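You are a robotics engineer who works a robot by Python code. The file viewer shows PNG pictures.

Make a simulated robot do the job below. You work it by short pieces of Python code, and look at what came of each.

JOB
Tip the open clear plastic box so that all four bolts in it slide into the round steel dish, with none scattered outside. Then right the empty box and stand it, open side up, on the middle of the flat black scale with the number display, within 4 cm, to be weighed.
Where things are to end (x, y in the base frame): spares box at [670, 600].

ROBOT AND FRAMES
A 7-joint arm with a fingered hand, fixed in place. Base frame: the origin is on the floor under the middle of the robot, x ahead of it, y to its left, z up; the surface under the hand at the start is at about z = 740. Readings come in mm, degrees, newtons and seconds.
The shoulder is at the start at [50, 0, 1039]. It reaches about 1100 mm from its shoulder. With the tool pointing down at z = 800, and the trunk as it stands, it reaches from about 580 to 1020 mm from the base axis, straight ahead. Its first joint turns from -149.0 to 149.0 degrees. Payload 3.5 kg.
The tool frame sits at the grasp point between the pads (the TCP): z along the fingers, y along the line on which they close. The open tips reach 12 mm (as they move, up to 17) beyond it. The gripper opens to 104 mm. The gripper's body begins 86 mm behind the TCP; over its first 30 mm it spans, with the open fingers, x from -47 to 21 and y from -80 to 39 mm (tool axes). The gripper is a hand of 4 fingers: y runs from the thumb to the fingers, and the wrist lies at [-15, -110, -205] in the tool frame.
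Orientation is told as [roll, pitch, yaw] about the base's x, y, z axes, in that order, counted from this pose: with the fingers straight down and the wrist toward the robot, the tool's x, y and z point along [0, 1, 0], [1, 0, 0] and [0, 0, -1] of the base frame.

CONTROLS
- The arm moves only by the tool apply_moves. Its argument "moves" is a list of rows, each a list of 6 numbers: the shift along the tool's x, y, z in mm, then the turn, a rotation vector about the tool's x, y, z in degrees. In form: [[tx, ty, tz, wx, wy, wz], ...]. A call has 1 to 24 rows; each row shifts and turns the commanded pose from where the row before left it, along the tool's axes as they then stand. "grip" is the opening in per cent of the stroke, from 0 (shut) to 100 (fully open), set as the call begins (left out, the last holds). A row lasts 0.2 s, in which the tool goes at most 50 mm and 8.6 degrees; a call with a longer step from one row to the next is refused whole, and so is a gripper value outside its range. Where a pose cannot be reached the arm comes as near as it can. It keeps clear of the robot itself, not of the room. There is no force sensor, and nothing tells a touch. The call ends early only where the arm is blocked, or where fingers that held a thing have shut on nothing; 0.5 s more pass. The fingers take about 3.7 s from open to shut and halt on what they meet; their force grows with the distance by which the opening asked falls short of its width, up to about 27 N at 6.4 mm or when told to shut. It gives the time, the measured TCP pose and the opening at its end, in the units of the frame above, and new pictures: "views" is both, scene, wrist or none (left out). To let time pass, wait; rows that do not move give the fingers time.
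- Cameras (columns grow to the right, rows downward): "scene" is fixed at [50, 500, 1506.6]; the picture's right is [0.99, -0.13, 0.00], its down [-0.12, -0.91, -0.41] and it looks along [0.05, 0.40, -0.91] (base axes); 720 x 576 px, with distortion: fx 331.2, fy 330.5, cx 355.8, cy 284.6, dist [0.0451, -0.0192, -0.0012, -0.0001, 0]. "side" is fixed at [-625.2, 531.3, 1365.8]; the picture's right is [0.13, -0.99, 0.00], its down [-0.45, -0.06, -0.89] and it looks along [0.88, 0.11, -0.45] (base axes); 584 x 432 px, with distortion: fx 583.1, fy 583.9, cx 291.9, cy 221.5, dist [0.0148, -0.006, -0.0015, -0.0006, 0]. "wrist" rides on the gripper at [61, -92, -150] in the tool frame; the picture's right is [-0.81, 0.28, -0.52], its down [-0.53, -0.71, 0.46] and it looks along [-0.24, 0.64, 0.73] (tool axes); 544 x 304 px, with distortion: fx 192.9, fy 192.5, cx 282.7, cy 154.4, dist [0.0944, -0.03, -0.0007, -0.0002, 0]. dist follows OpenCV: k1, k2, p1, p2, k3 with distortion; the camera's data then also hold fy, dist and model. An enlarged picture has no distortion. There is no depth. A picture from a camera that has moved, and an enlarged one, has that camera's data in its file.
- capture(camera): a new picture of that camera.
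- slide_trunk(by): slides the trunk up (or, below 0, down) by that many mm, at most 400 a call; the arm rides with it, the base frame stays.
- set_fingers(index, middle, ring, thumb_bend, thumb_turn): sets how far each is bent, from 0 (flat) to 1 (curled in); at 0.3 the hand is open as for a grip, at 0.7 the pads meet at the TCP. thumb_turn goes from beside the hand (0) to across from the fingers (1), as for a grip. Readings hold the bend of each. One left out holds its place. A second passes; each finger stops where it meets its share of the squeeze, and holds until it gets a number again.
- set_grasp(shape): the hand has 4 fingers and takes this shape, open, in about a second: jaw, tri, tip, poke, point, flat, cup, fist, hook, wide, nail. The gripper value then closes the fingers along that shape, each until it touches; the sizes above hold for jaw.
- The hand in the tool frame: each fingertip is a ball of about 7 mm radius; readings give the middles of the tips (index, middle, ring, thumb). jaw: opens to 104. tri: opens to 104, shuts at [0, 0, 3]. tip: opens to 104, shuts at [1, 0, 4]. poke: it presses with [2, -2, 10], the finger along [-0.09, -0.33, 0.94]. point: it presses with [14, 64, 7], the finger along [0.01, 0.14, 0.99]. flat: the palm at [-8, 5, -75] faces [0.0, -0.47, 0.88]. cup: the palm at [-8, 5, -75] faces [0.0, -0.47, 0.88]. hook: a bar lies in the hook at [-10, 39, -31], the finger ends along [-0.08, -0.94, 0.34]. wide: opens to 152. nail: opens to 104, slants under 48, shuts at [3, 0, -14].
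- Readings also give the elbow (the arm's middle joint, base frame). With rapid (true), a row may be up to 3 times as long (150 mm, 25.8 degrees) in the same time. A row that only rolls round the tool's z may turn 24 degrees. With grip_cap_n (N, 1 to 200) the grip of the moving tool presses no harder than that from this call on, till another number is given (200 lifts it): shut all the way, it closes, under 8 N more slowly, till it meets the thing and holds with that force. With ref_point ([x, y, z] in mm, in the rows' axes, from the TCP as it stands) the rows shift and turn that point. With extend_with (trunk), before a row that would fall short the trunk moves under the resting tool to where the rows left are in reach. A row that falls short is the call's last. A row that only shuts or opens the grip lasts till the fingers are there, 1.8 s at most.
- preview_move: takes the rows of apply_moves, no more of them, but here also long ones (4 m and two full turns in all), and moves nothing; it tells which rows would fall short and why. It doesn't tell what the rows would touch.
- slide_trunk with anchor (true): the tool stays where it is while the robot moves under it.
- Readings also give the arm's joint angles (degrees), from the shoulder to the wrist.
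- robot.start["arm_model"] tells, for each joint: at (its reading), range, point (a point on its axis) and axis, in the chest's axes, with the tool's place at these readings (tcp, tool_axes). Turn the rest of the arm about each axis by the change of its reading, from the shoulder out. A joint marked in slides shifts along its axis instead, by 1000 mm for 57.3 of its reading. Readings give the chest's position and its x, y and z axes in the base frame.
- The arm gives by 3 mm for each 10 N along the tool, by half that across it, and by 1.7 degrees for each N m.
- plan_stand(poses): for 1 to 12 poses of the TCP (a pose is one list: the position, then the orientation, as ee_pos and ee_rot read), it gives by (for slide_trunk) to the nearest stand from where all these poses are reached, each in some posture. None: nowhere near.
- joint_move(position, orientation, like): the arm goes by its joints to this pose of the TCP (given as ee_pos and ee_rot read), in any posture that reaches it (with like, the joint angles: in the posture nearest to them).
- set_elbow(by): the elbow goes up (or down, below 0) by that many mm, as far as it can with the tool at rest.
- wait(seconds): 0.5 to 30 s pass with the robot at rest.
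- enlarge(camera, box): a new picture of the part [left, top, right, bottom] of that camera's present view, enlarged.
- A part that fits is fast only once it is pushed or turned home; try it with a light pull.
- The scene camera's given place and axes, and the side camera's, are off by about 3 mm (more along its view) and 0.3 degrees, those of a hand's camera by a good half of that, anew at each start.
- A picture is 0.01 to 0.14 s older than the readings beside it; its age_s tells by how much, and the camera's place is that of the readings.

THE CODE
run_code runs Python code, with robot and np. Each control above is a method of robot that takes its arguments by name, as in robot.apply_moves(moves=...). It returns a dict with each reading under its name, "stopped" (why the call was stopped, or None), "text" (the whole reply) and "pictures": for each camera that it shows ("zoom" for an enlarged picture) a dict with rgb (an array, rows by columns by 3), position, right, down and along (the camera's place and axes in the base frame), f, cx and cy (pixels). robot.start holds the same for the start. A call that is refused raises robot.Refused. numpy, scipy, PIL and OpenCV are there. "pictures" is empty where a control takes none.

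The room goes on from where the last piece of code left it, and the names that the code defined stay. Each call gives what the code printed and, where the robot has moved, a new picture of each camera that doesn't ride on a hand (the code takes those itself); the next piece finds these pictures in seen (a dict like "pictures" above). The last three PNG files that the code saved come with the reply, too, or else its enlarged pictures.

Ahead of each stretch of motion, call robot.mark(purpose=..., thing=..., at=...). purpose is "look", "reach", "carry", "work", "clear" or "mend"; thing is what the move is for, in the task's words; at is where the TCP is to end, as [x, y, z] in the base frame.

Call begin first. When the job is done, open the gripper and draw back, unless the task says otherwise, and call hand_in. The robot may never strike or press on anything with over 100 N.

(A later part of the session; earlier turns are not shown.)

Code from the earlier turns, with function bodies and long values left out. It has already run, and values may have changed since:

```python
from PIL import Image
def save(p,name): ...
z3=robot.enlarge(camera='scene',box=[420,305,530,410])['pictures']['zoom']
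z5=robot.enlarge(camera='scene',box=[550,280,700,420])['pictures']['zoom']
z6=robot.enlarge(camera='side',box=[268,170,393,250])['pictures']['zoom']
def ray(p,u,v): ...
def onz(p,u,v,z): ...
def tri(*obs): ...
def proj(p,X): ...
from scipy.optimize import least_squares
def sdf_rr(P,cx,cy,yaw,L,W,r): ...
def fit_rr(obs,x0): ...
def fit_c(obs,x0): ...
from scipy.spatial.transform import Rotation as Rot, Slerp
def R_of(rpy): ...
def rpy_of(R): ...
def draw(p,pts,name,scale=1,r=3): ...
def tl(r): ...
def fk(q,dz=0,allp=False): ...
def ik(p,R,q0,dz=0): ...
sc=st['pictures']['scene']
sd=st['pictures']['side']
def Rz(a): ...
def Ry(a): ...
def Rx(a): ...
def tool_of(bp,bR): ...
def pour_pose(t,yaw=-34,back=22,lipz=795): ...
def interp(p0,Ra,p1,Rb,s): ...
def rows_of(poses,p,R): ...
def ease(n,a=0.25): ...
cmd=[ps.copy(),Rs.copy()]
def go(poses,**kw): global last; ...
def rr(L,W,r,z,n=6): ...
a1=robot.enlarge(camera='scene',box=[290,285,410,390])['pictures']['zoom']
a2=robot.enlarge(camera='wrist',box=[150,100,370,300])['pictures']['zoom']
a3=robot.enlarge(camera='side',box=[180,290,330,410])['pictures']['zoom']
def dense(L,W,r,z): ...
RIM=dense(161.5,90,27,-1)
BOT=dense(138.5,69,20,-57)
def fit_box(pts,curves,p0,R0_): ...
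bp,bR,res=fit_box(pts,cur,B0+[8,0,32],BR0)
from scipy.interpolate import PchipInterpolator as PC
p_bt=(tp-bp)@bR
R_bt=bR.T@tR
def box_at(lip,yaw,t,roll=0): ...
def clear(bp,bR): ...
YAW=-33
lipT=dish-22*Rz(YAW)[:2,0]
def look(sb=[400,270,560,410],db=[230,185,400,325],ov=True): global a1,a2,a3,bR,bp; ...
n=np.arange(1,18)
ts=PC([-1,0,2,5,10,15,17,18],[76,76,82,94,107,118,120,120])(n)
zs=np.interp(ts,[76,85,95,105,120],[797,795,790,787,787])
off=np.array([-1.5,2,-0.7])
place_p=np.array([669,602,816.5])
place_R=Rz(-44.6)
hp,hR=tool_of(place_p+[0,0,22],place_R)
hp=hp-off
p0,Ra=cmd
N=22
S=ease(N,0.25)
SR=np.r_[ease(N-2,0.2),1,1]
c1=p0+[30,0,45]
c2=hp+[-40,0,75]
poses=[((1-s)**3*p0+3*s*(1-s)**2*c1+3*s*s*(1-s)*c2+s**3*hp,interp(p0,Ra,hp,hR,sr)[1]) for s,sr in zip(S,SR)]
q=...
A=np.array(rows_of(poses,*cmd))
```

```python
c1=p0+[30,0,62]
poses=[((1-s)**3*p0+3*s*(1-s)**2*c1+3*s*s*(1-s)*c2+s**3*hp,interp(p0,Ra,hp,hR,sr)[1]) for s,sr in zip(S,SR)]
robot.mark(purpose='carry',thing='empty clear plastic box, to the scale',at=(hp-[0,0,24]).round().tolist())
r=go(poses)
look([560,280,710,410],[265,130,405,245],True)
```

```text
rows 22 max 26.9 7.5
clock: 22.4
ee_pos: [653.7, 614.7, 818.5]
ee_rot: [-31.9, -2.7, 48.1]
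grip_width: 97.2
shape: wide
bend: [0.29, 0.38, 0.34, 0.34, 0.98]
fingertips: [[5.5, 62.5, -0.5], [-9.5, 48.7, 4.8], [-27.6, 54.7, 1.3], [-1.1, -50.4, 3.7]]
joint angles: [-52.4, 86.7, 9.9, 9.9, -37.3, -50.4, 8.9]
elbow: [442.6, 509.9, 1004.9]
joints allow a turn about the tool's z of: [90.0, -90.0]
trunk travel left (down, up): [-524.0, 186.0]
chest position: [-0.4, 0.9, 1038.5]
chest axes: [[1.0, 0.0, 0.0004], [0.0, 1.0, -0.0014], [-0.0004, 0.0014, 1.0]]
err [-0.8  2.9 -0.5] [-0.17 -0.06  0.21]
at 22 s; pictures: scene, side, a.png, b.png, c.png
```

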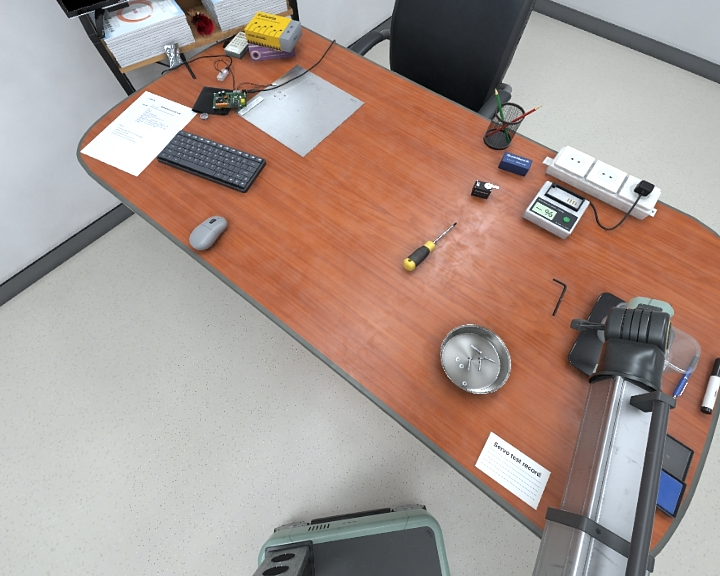

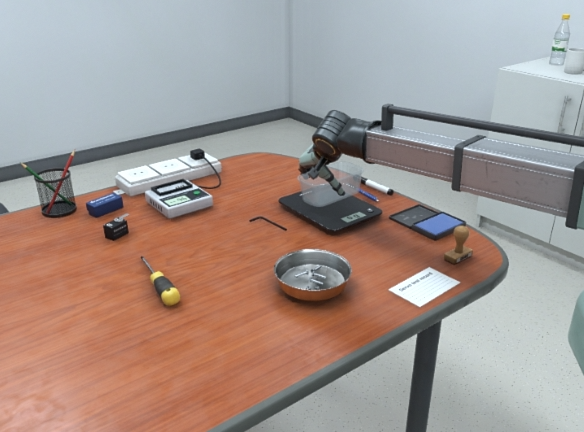

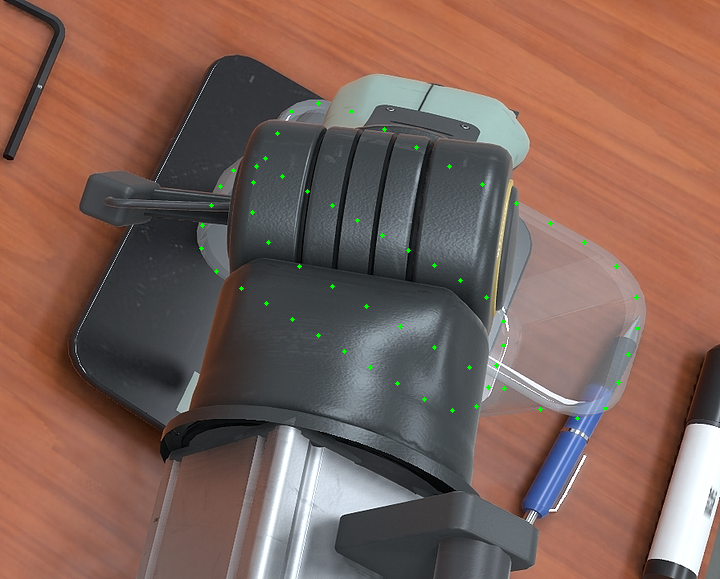

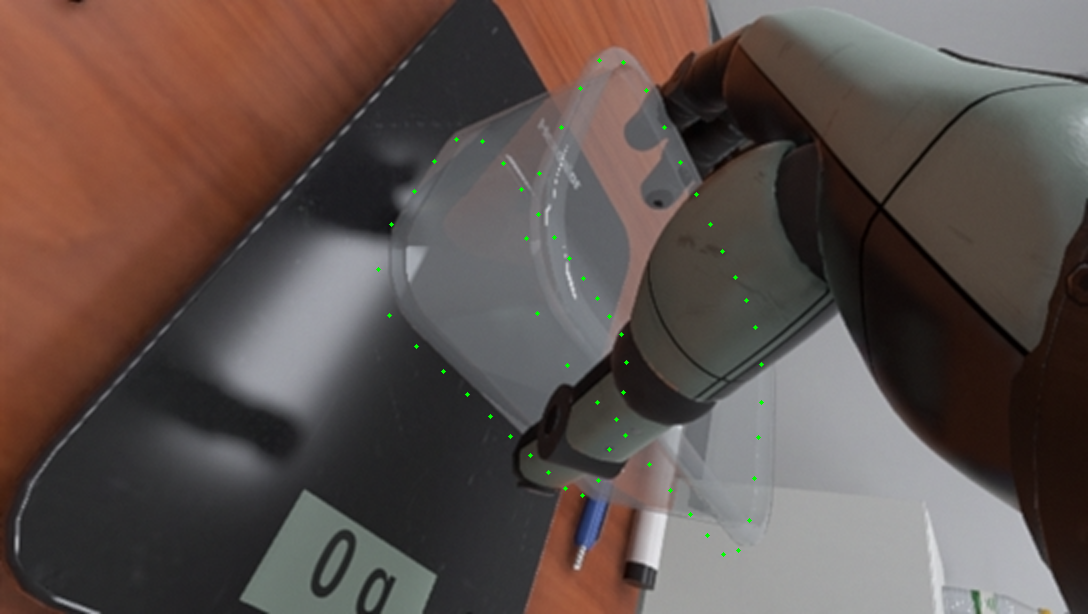

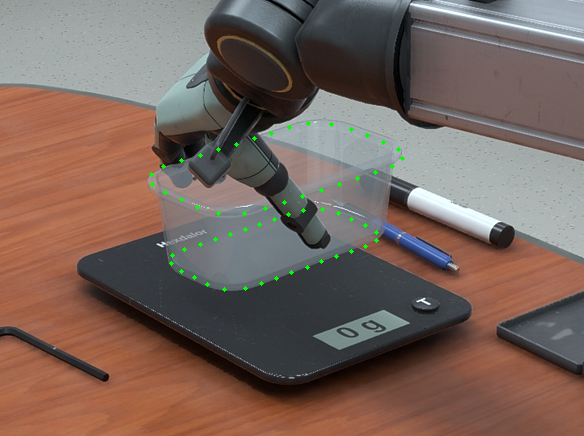

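```python
cur=[(a1,RIM,[(525,205),(590,236),(630,268),(646,305),(640,350),(620,397),(590,415),(305,99),(285,109)],1),(a1,BOT,[(197,238),(205,263),(225,168)],1),
(a3,RIM,[(147,178),(155,167),(320,118),(350,122),(390,137),(402,150),(290,124)],1),(a3,BOT,[(168,262),(185,280),(210,288),(235,290),(280,276),(360,249),(380,234)],1)]
bp2,bR2,res=fit_box([],cur,bp,bR);print(bp,res.x.round(2),res.fun.round(1));print(bp2,Rot.from_matrix(bR2).as_euler('ZYX',degrees=True))
cur2=cur+[(a2,RIM,[(615,46),(635,58),(680,150),(775,400),(772,500),(750,546)],.7),(a2,BOT,[(389,265),(398,310),(450,372),(510,425),(420,185),(455,132)],.7)]
bp3,bR3,res=fit_box([],cur2,bp,bR);print(res.x.round(2),res.fun.round(1));print(bp3,Rot.from_matrix(bR3).as_euler('ZYX',degrees=True))
print('display corner by wrist+side',tri((a2,304/2,490/2),(z6,339,258)),tri((a2,304/2,490/2),(z5,247,345)),tri((a2,437/2,576/2),(z6,425,226)))
```

```text
[669.72339275 602.9906076  838.71355321] [-1.4   1.49  1.02  0.86 -3.17 -1.83] [ 0.   2.   1.2  0.2  2.3  2.2  0.4  0.9  0.2  0.9  1.8  3.3 -0.   1.7
 -1.  -0.6  1.2  0.6 -1.2  0.8  2.7 -0.4 -0.7  0.1  2.8  1. ]
[668.32338725 604.47847617 839.73152507] [-46.23493083  -3.32401364   0.84347794]
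[-115.42   -9.57   78.05    5.58  -24.54    3.68] [  3.    1.7   6.1  10.8  13.6  11.5   4.7  19.5  13.4 -14.  -22.6  16.3
   3.4  -1.4 -19.3  -6.   15.6  25.7 -28.4  20.9  21.   18.2  12.7   4.
  21.9  23.6  13.   13.6  10.3   8.6   4.6   0.7  -5.2  -6.6  -1.1   5.4
   4.   10.9]
[554.30182085 593.41887739 916.7598227 ] [-41.72136452 -24.83724976   5.00083813]
display corner by wrist+side (array([599.7, 573.8, 754.9]), [0.3, 0.3]) (array([597.9, 574.3, 754.3]), [1.7, 1.7]) (array([642. , 531.4, 755.6]), [0.6, 0.6])
at 22 s; pictures: none, as the robot has not moved
```

```python
tp,tR=np.array(last['ee_pos']),R_of(last['ee_rot'])
bp=np.array([669,604,839.4]);bR=Rz(-45.5)@Ry(-2.9)@Rx(0.6)
p_bt=(tp-bp)@bR;R_bt=bR.T@tR
P,Q=tool_of(np.array([669.5,602.5,815.0]),Rz(-45))
P=P-(tp-cmd[0]);Q=Q@tR.T@cmd[1]
p0,Ra=cmd
r=go([(interp(p0,Ra,P,Q,s)[0],interp(p0,Ra,P,Q,sr)[1]) for s,sr in zip([.15,.45,.7,.86,.95,1],[.2,.55,.85,1,1,1])])
look([560,280,710,410],[270,150,390,245],False)
```

```text
rows 6 max 7.0 1.1
clock: 24.1
ee_pos: [653.0, 614.3, 796.6]
ee_rot: [-29.0, -2.6, 48.5]
grip_width: 95.7
shape: wide
bend: [0.29, 0.38, 0.34, 0.35, 0.98]
fingertips: [[5.5, 62.5, -0.5], [-11.1, 47.9, 4.3], [-28.7, 54.1, 1.4], [0.4, -49.7, 4.0]]
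joint angles: [-51.7, 85.4, 9.9, 9.9, -34.1, -48.5, 8.3]
elbow: [446.5, 504.7, 989.8]
joints allow a turn about the tool's z of: [90.0, -90.0]
trunk travel left (down, up): [-524.0, 186.0]
chest position: [-0.9, 0.4, 1038.6]
chest axes: [[1.0, 0.0, 0.0009], [0.0, 1.0, -0.0009], [-0.0009, 0.0009, 1.0]]
err [-1.   3.5  1. ] [ 0.06 -0.31  0.26]
at 24 s; pictures: scene, side, a.png, b.png, c.png
```

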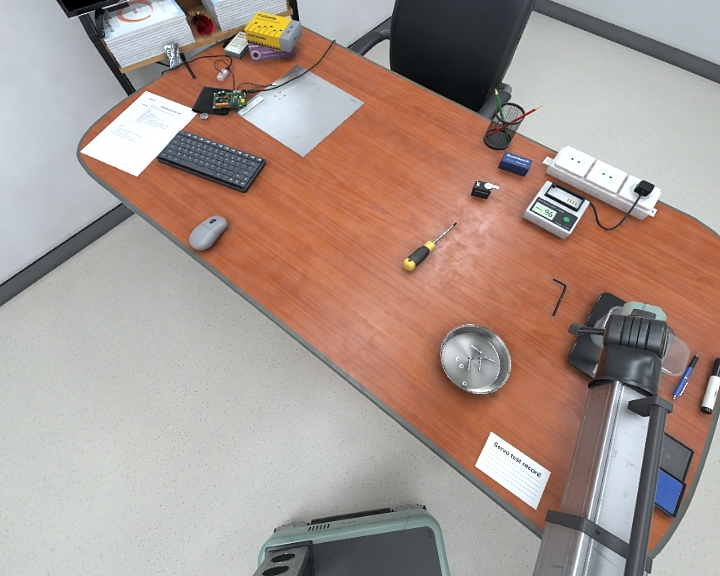

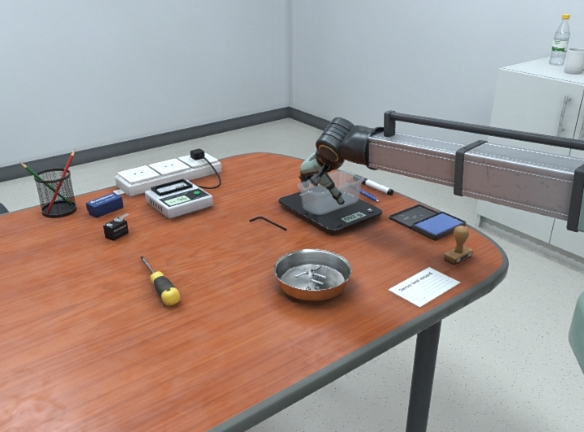

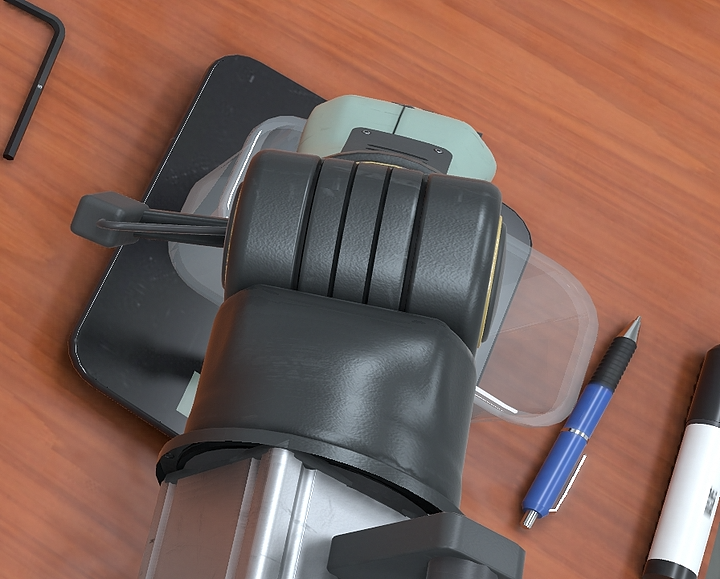

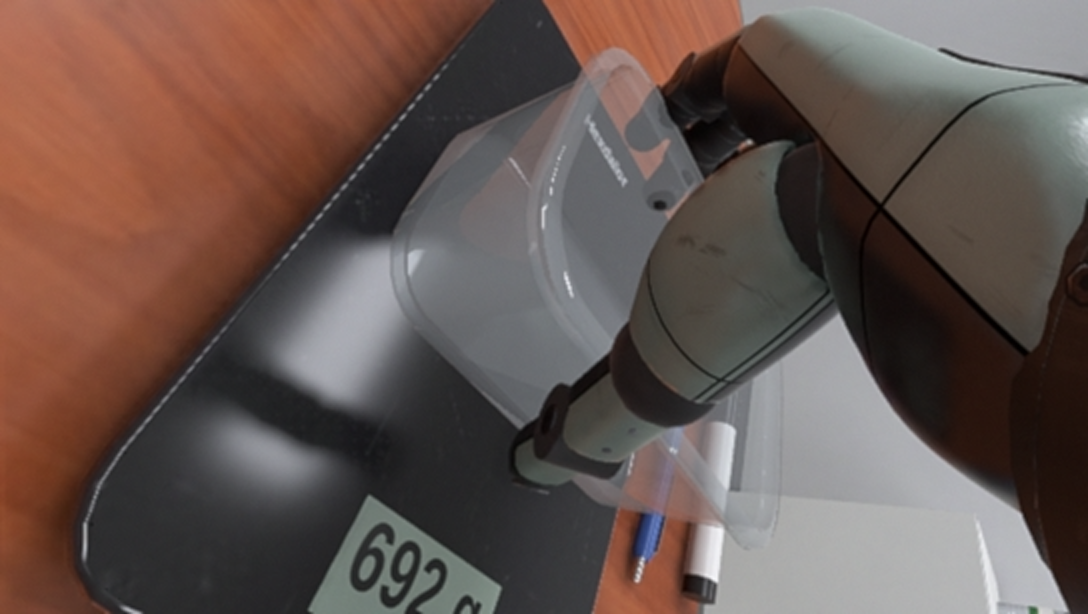

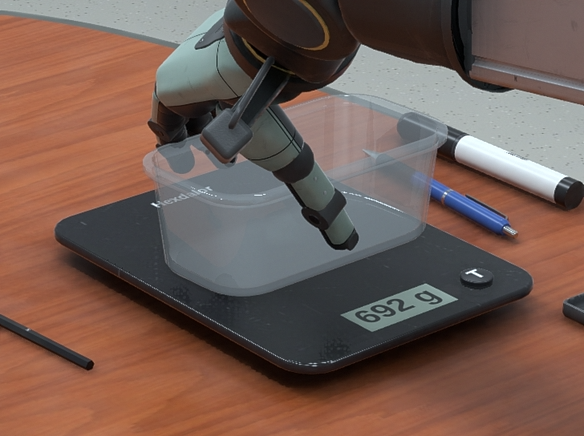

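```python
p0,Ra=cmd
end=p0-Ra[:,2]*130+[0,0,30]
robot.mark(purpose='clear',thing='empty clear plastic box',at=end.round().tolist())
r=go([(p0,Ra)],grip=84)
if r['grip_width']>118:
    c=p0-Ra[:,2]*80
    r=go([((1-s)**2*p0+2*s*(1-s)*c+s*s*end,Ra) for s in ease(8,0.35)])
    a1=robot.enlarge(camera='scene',box=[560,280,710,410])['pictures']['zoom'];draw(a1,None,'a.png')
    a3=robot.enlarge(camera='side',box=[270,150,390,245])['pictures']['zoom'];draw(a3,None,'b.png')
    a4=robot.enlarge(camera='scene',box=[420,305,530,410])['pictures']['zoom'];draw(a4,None,'c.png')
```

```text
rows 1 max 0.0 0.0
clock: 25.9
ee_pos: [652.7, 614.8, 793.7]
ee_rot: [-28.9, -2.1, 48.5]
grip_width: 132.7
shape: wide
bend: [0.19, 0.23, 0.22, 0.0, 1.0]
fingertips: [[5.6, 75.6, -9.0], [-11.1, 71.2, -3.2], [-27.6, 70.8, -6.9], [0.2, -72.1, -5.6]]
joint angles: [-51.6, 85.3, 9.9, 9.9, -33.9, -48.8, 8.1]
elbow: [447.3, 507.0, 987.0]
joints allow a turn about the tool's z of: [90.0, -90.0]
trunk travel left (down, up): [-524.0, 186.0]
chest position: [-0.4, 0.9, 1038.5]
chest axes: [[1.0, 0.0, 0.0004], [0.0, 1.0, -0.0013], [-0.0004, 0.0013, 1.0]]
err [-1.3  4.  -1.9] [-0.25  0.1   0.26]
rows 8 max 30.3 0.0
clock: 28.0
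ee_pos: [602.3, 653.0, 939.2]
ee_rot: [-28.9, -2.1, 48.5]
grip_width: 128.3
shape: wide
bend: [0.23, 0.23, 0.22, 0.0, 1.0]
fingertips: [[5.9, 71.2, -5.0], [-11.1, 71.2, -3.2], [-27.6, 70.8, -6.9], [-0.9, -70.7, -5.9]]
joint angles: [-56.5, 96.4, 10.0, 10.0, -32.5, -60.8, 5.6]
elbow: [405.6, 537.9, 1112.8]
joints allow a turn about the tool's z of: [90.0, -90.0]
trunk travel left (down, up): [-524.0, 186.0]
chest position: [-0.5, 0.9, 1038.5]
chest axes: [[1.0, 0.0, 0.0005], [0.0, 1.0, -0.0014], [-0.0005, 0.0014, 1.0]]
err [-1.9  4.  -0.2] [-0.25  0.1   0.26]
at 28 s; pictures: scene, side, a.png, b.png, c.png
```

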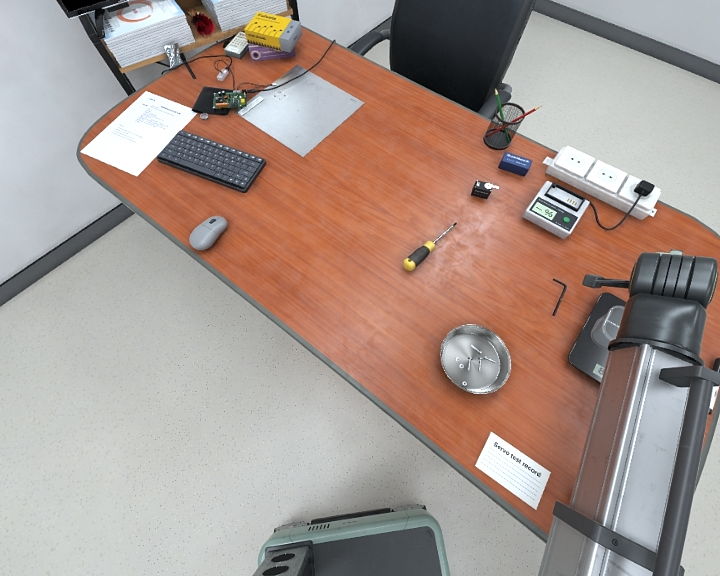

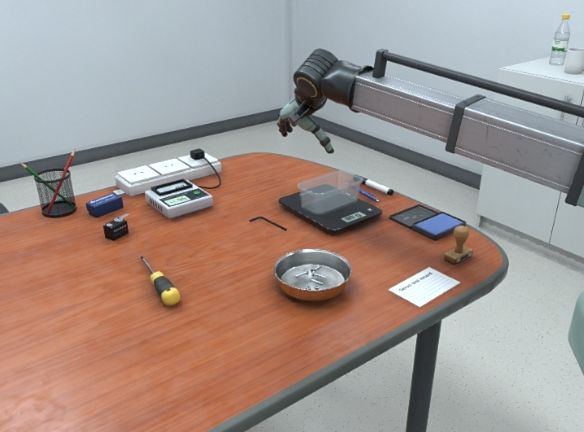

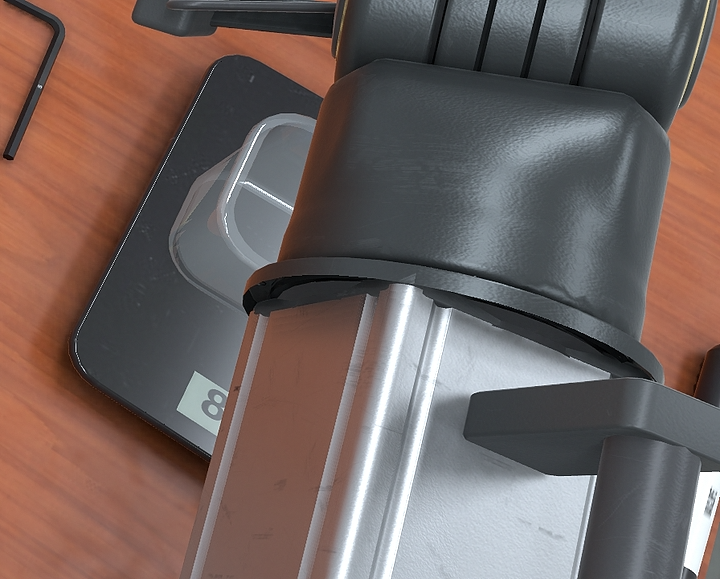

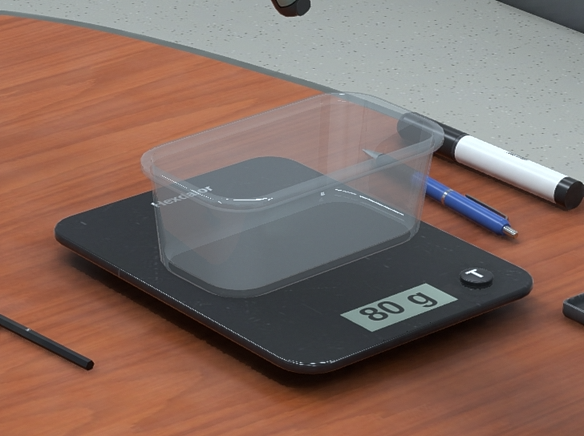

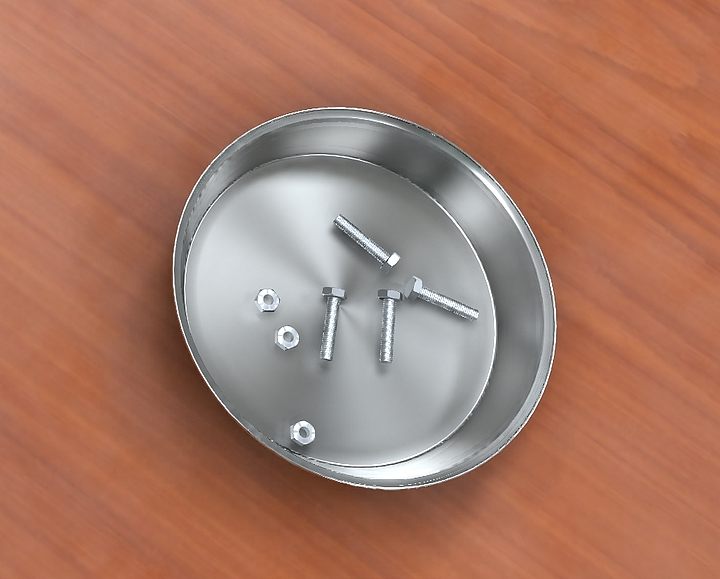

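```python
obs=[(a3,*p) for p in [(140,161),(150,150),(240,121),(330,93),(360,94),(420,114),(444,133),(432,152),(340,183),(270,205),(235,207),(170,187)]]+[(a1,*p) for p in [(290,113),(265,119),(245,143),(220,200),(222,235),(250,263)]]
def f(x):
    P=np.array([onz(p,u,v,x[3]) for p,u,v in obs]);return sdf_rr(P,x[0],x[1],x[2],163,92,27)
rs=least_squares(f,[669,603,-0.78,815]);print(rs.x.round(2),rs.fun.round(1),'off target',np.linalg.norm(rs.x[:2]-[670,600]).round(1))
print('nut moved',np.linalg.norm(onz(a4,303,432,759)-onz(z3,318,368,759)).round(1))
now=robot.capture(camera='side')['pictures']['side']
Image.fromarray(np.hstack([sd['rgb'],now['rgb']]).astype(np.uint8)).save('cmp.png')
```

```text
[ 6.7079e+02  6.0346e+02 -7.8000e-01  8.1547e+02] [-0.4 -0.5 -0.3  2.1  1.2  2.4 -1.4  2.3  2.3  1.1 -0.3  1.9  1.2  0.6
  0.7 -0.1  0.4 -2.2] off target 3.6
nut moved 26.4
at 28 s; pictures: cmp.png
```

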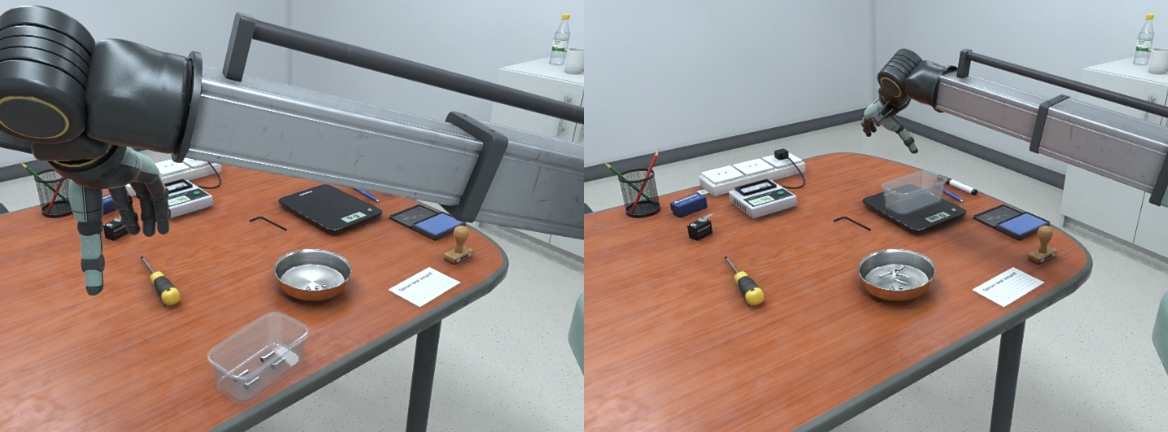

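Request:
hand_in()

```text
Handed in.
```

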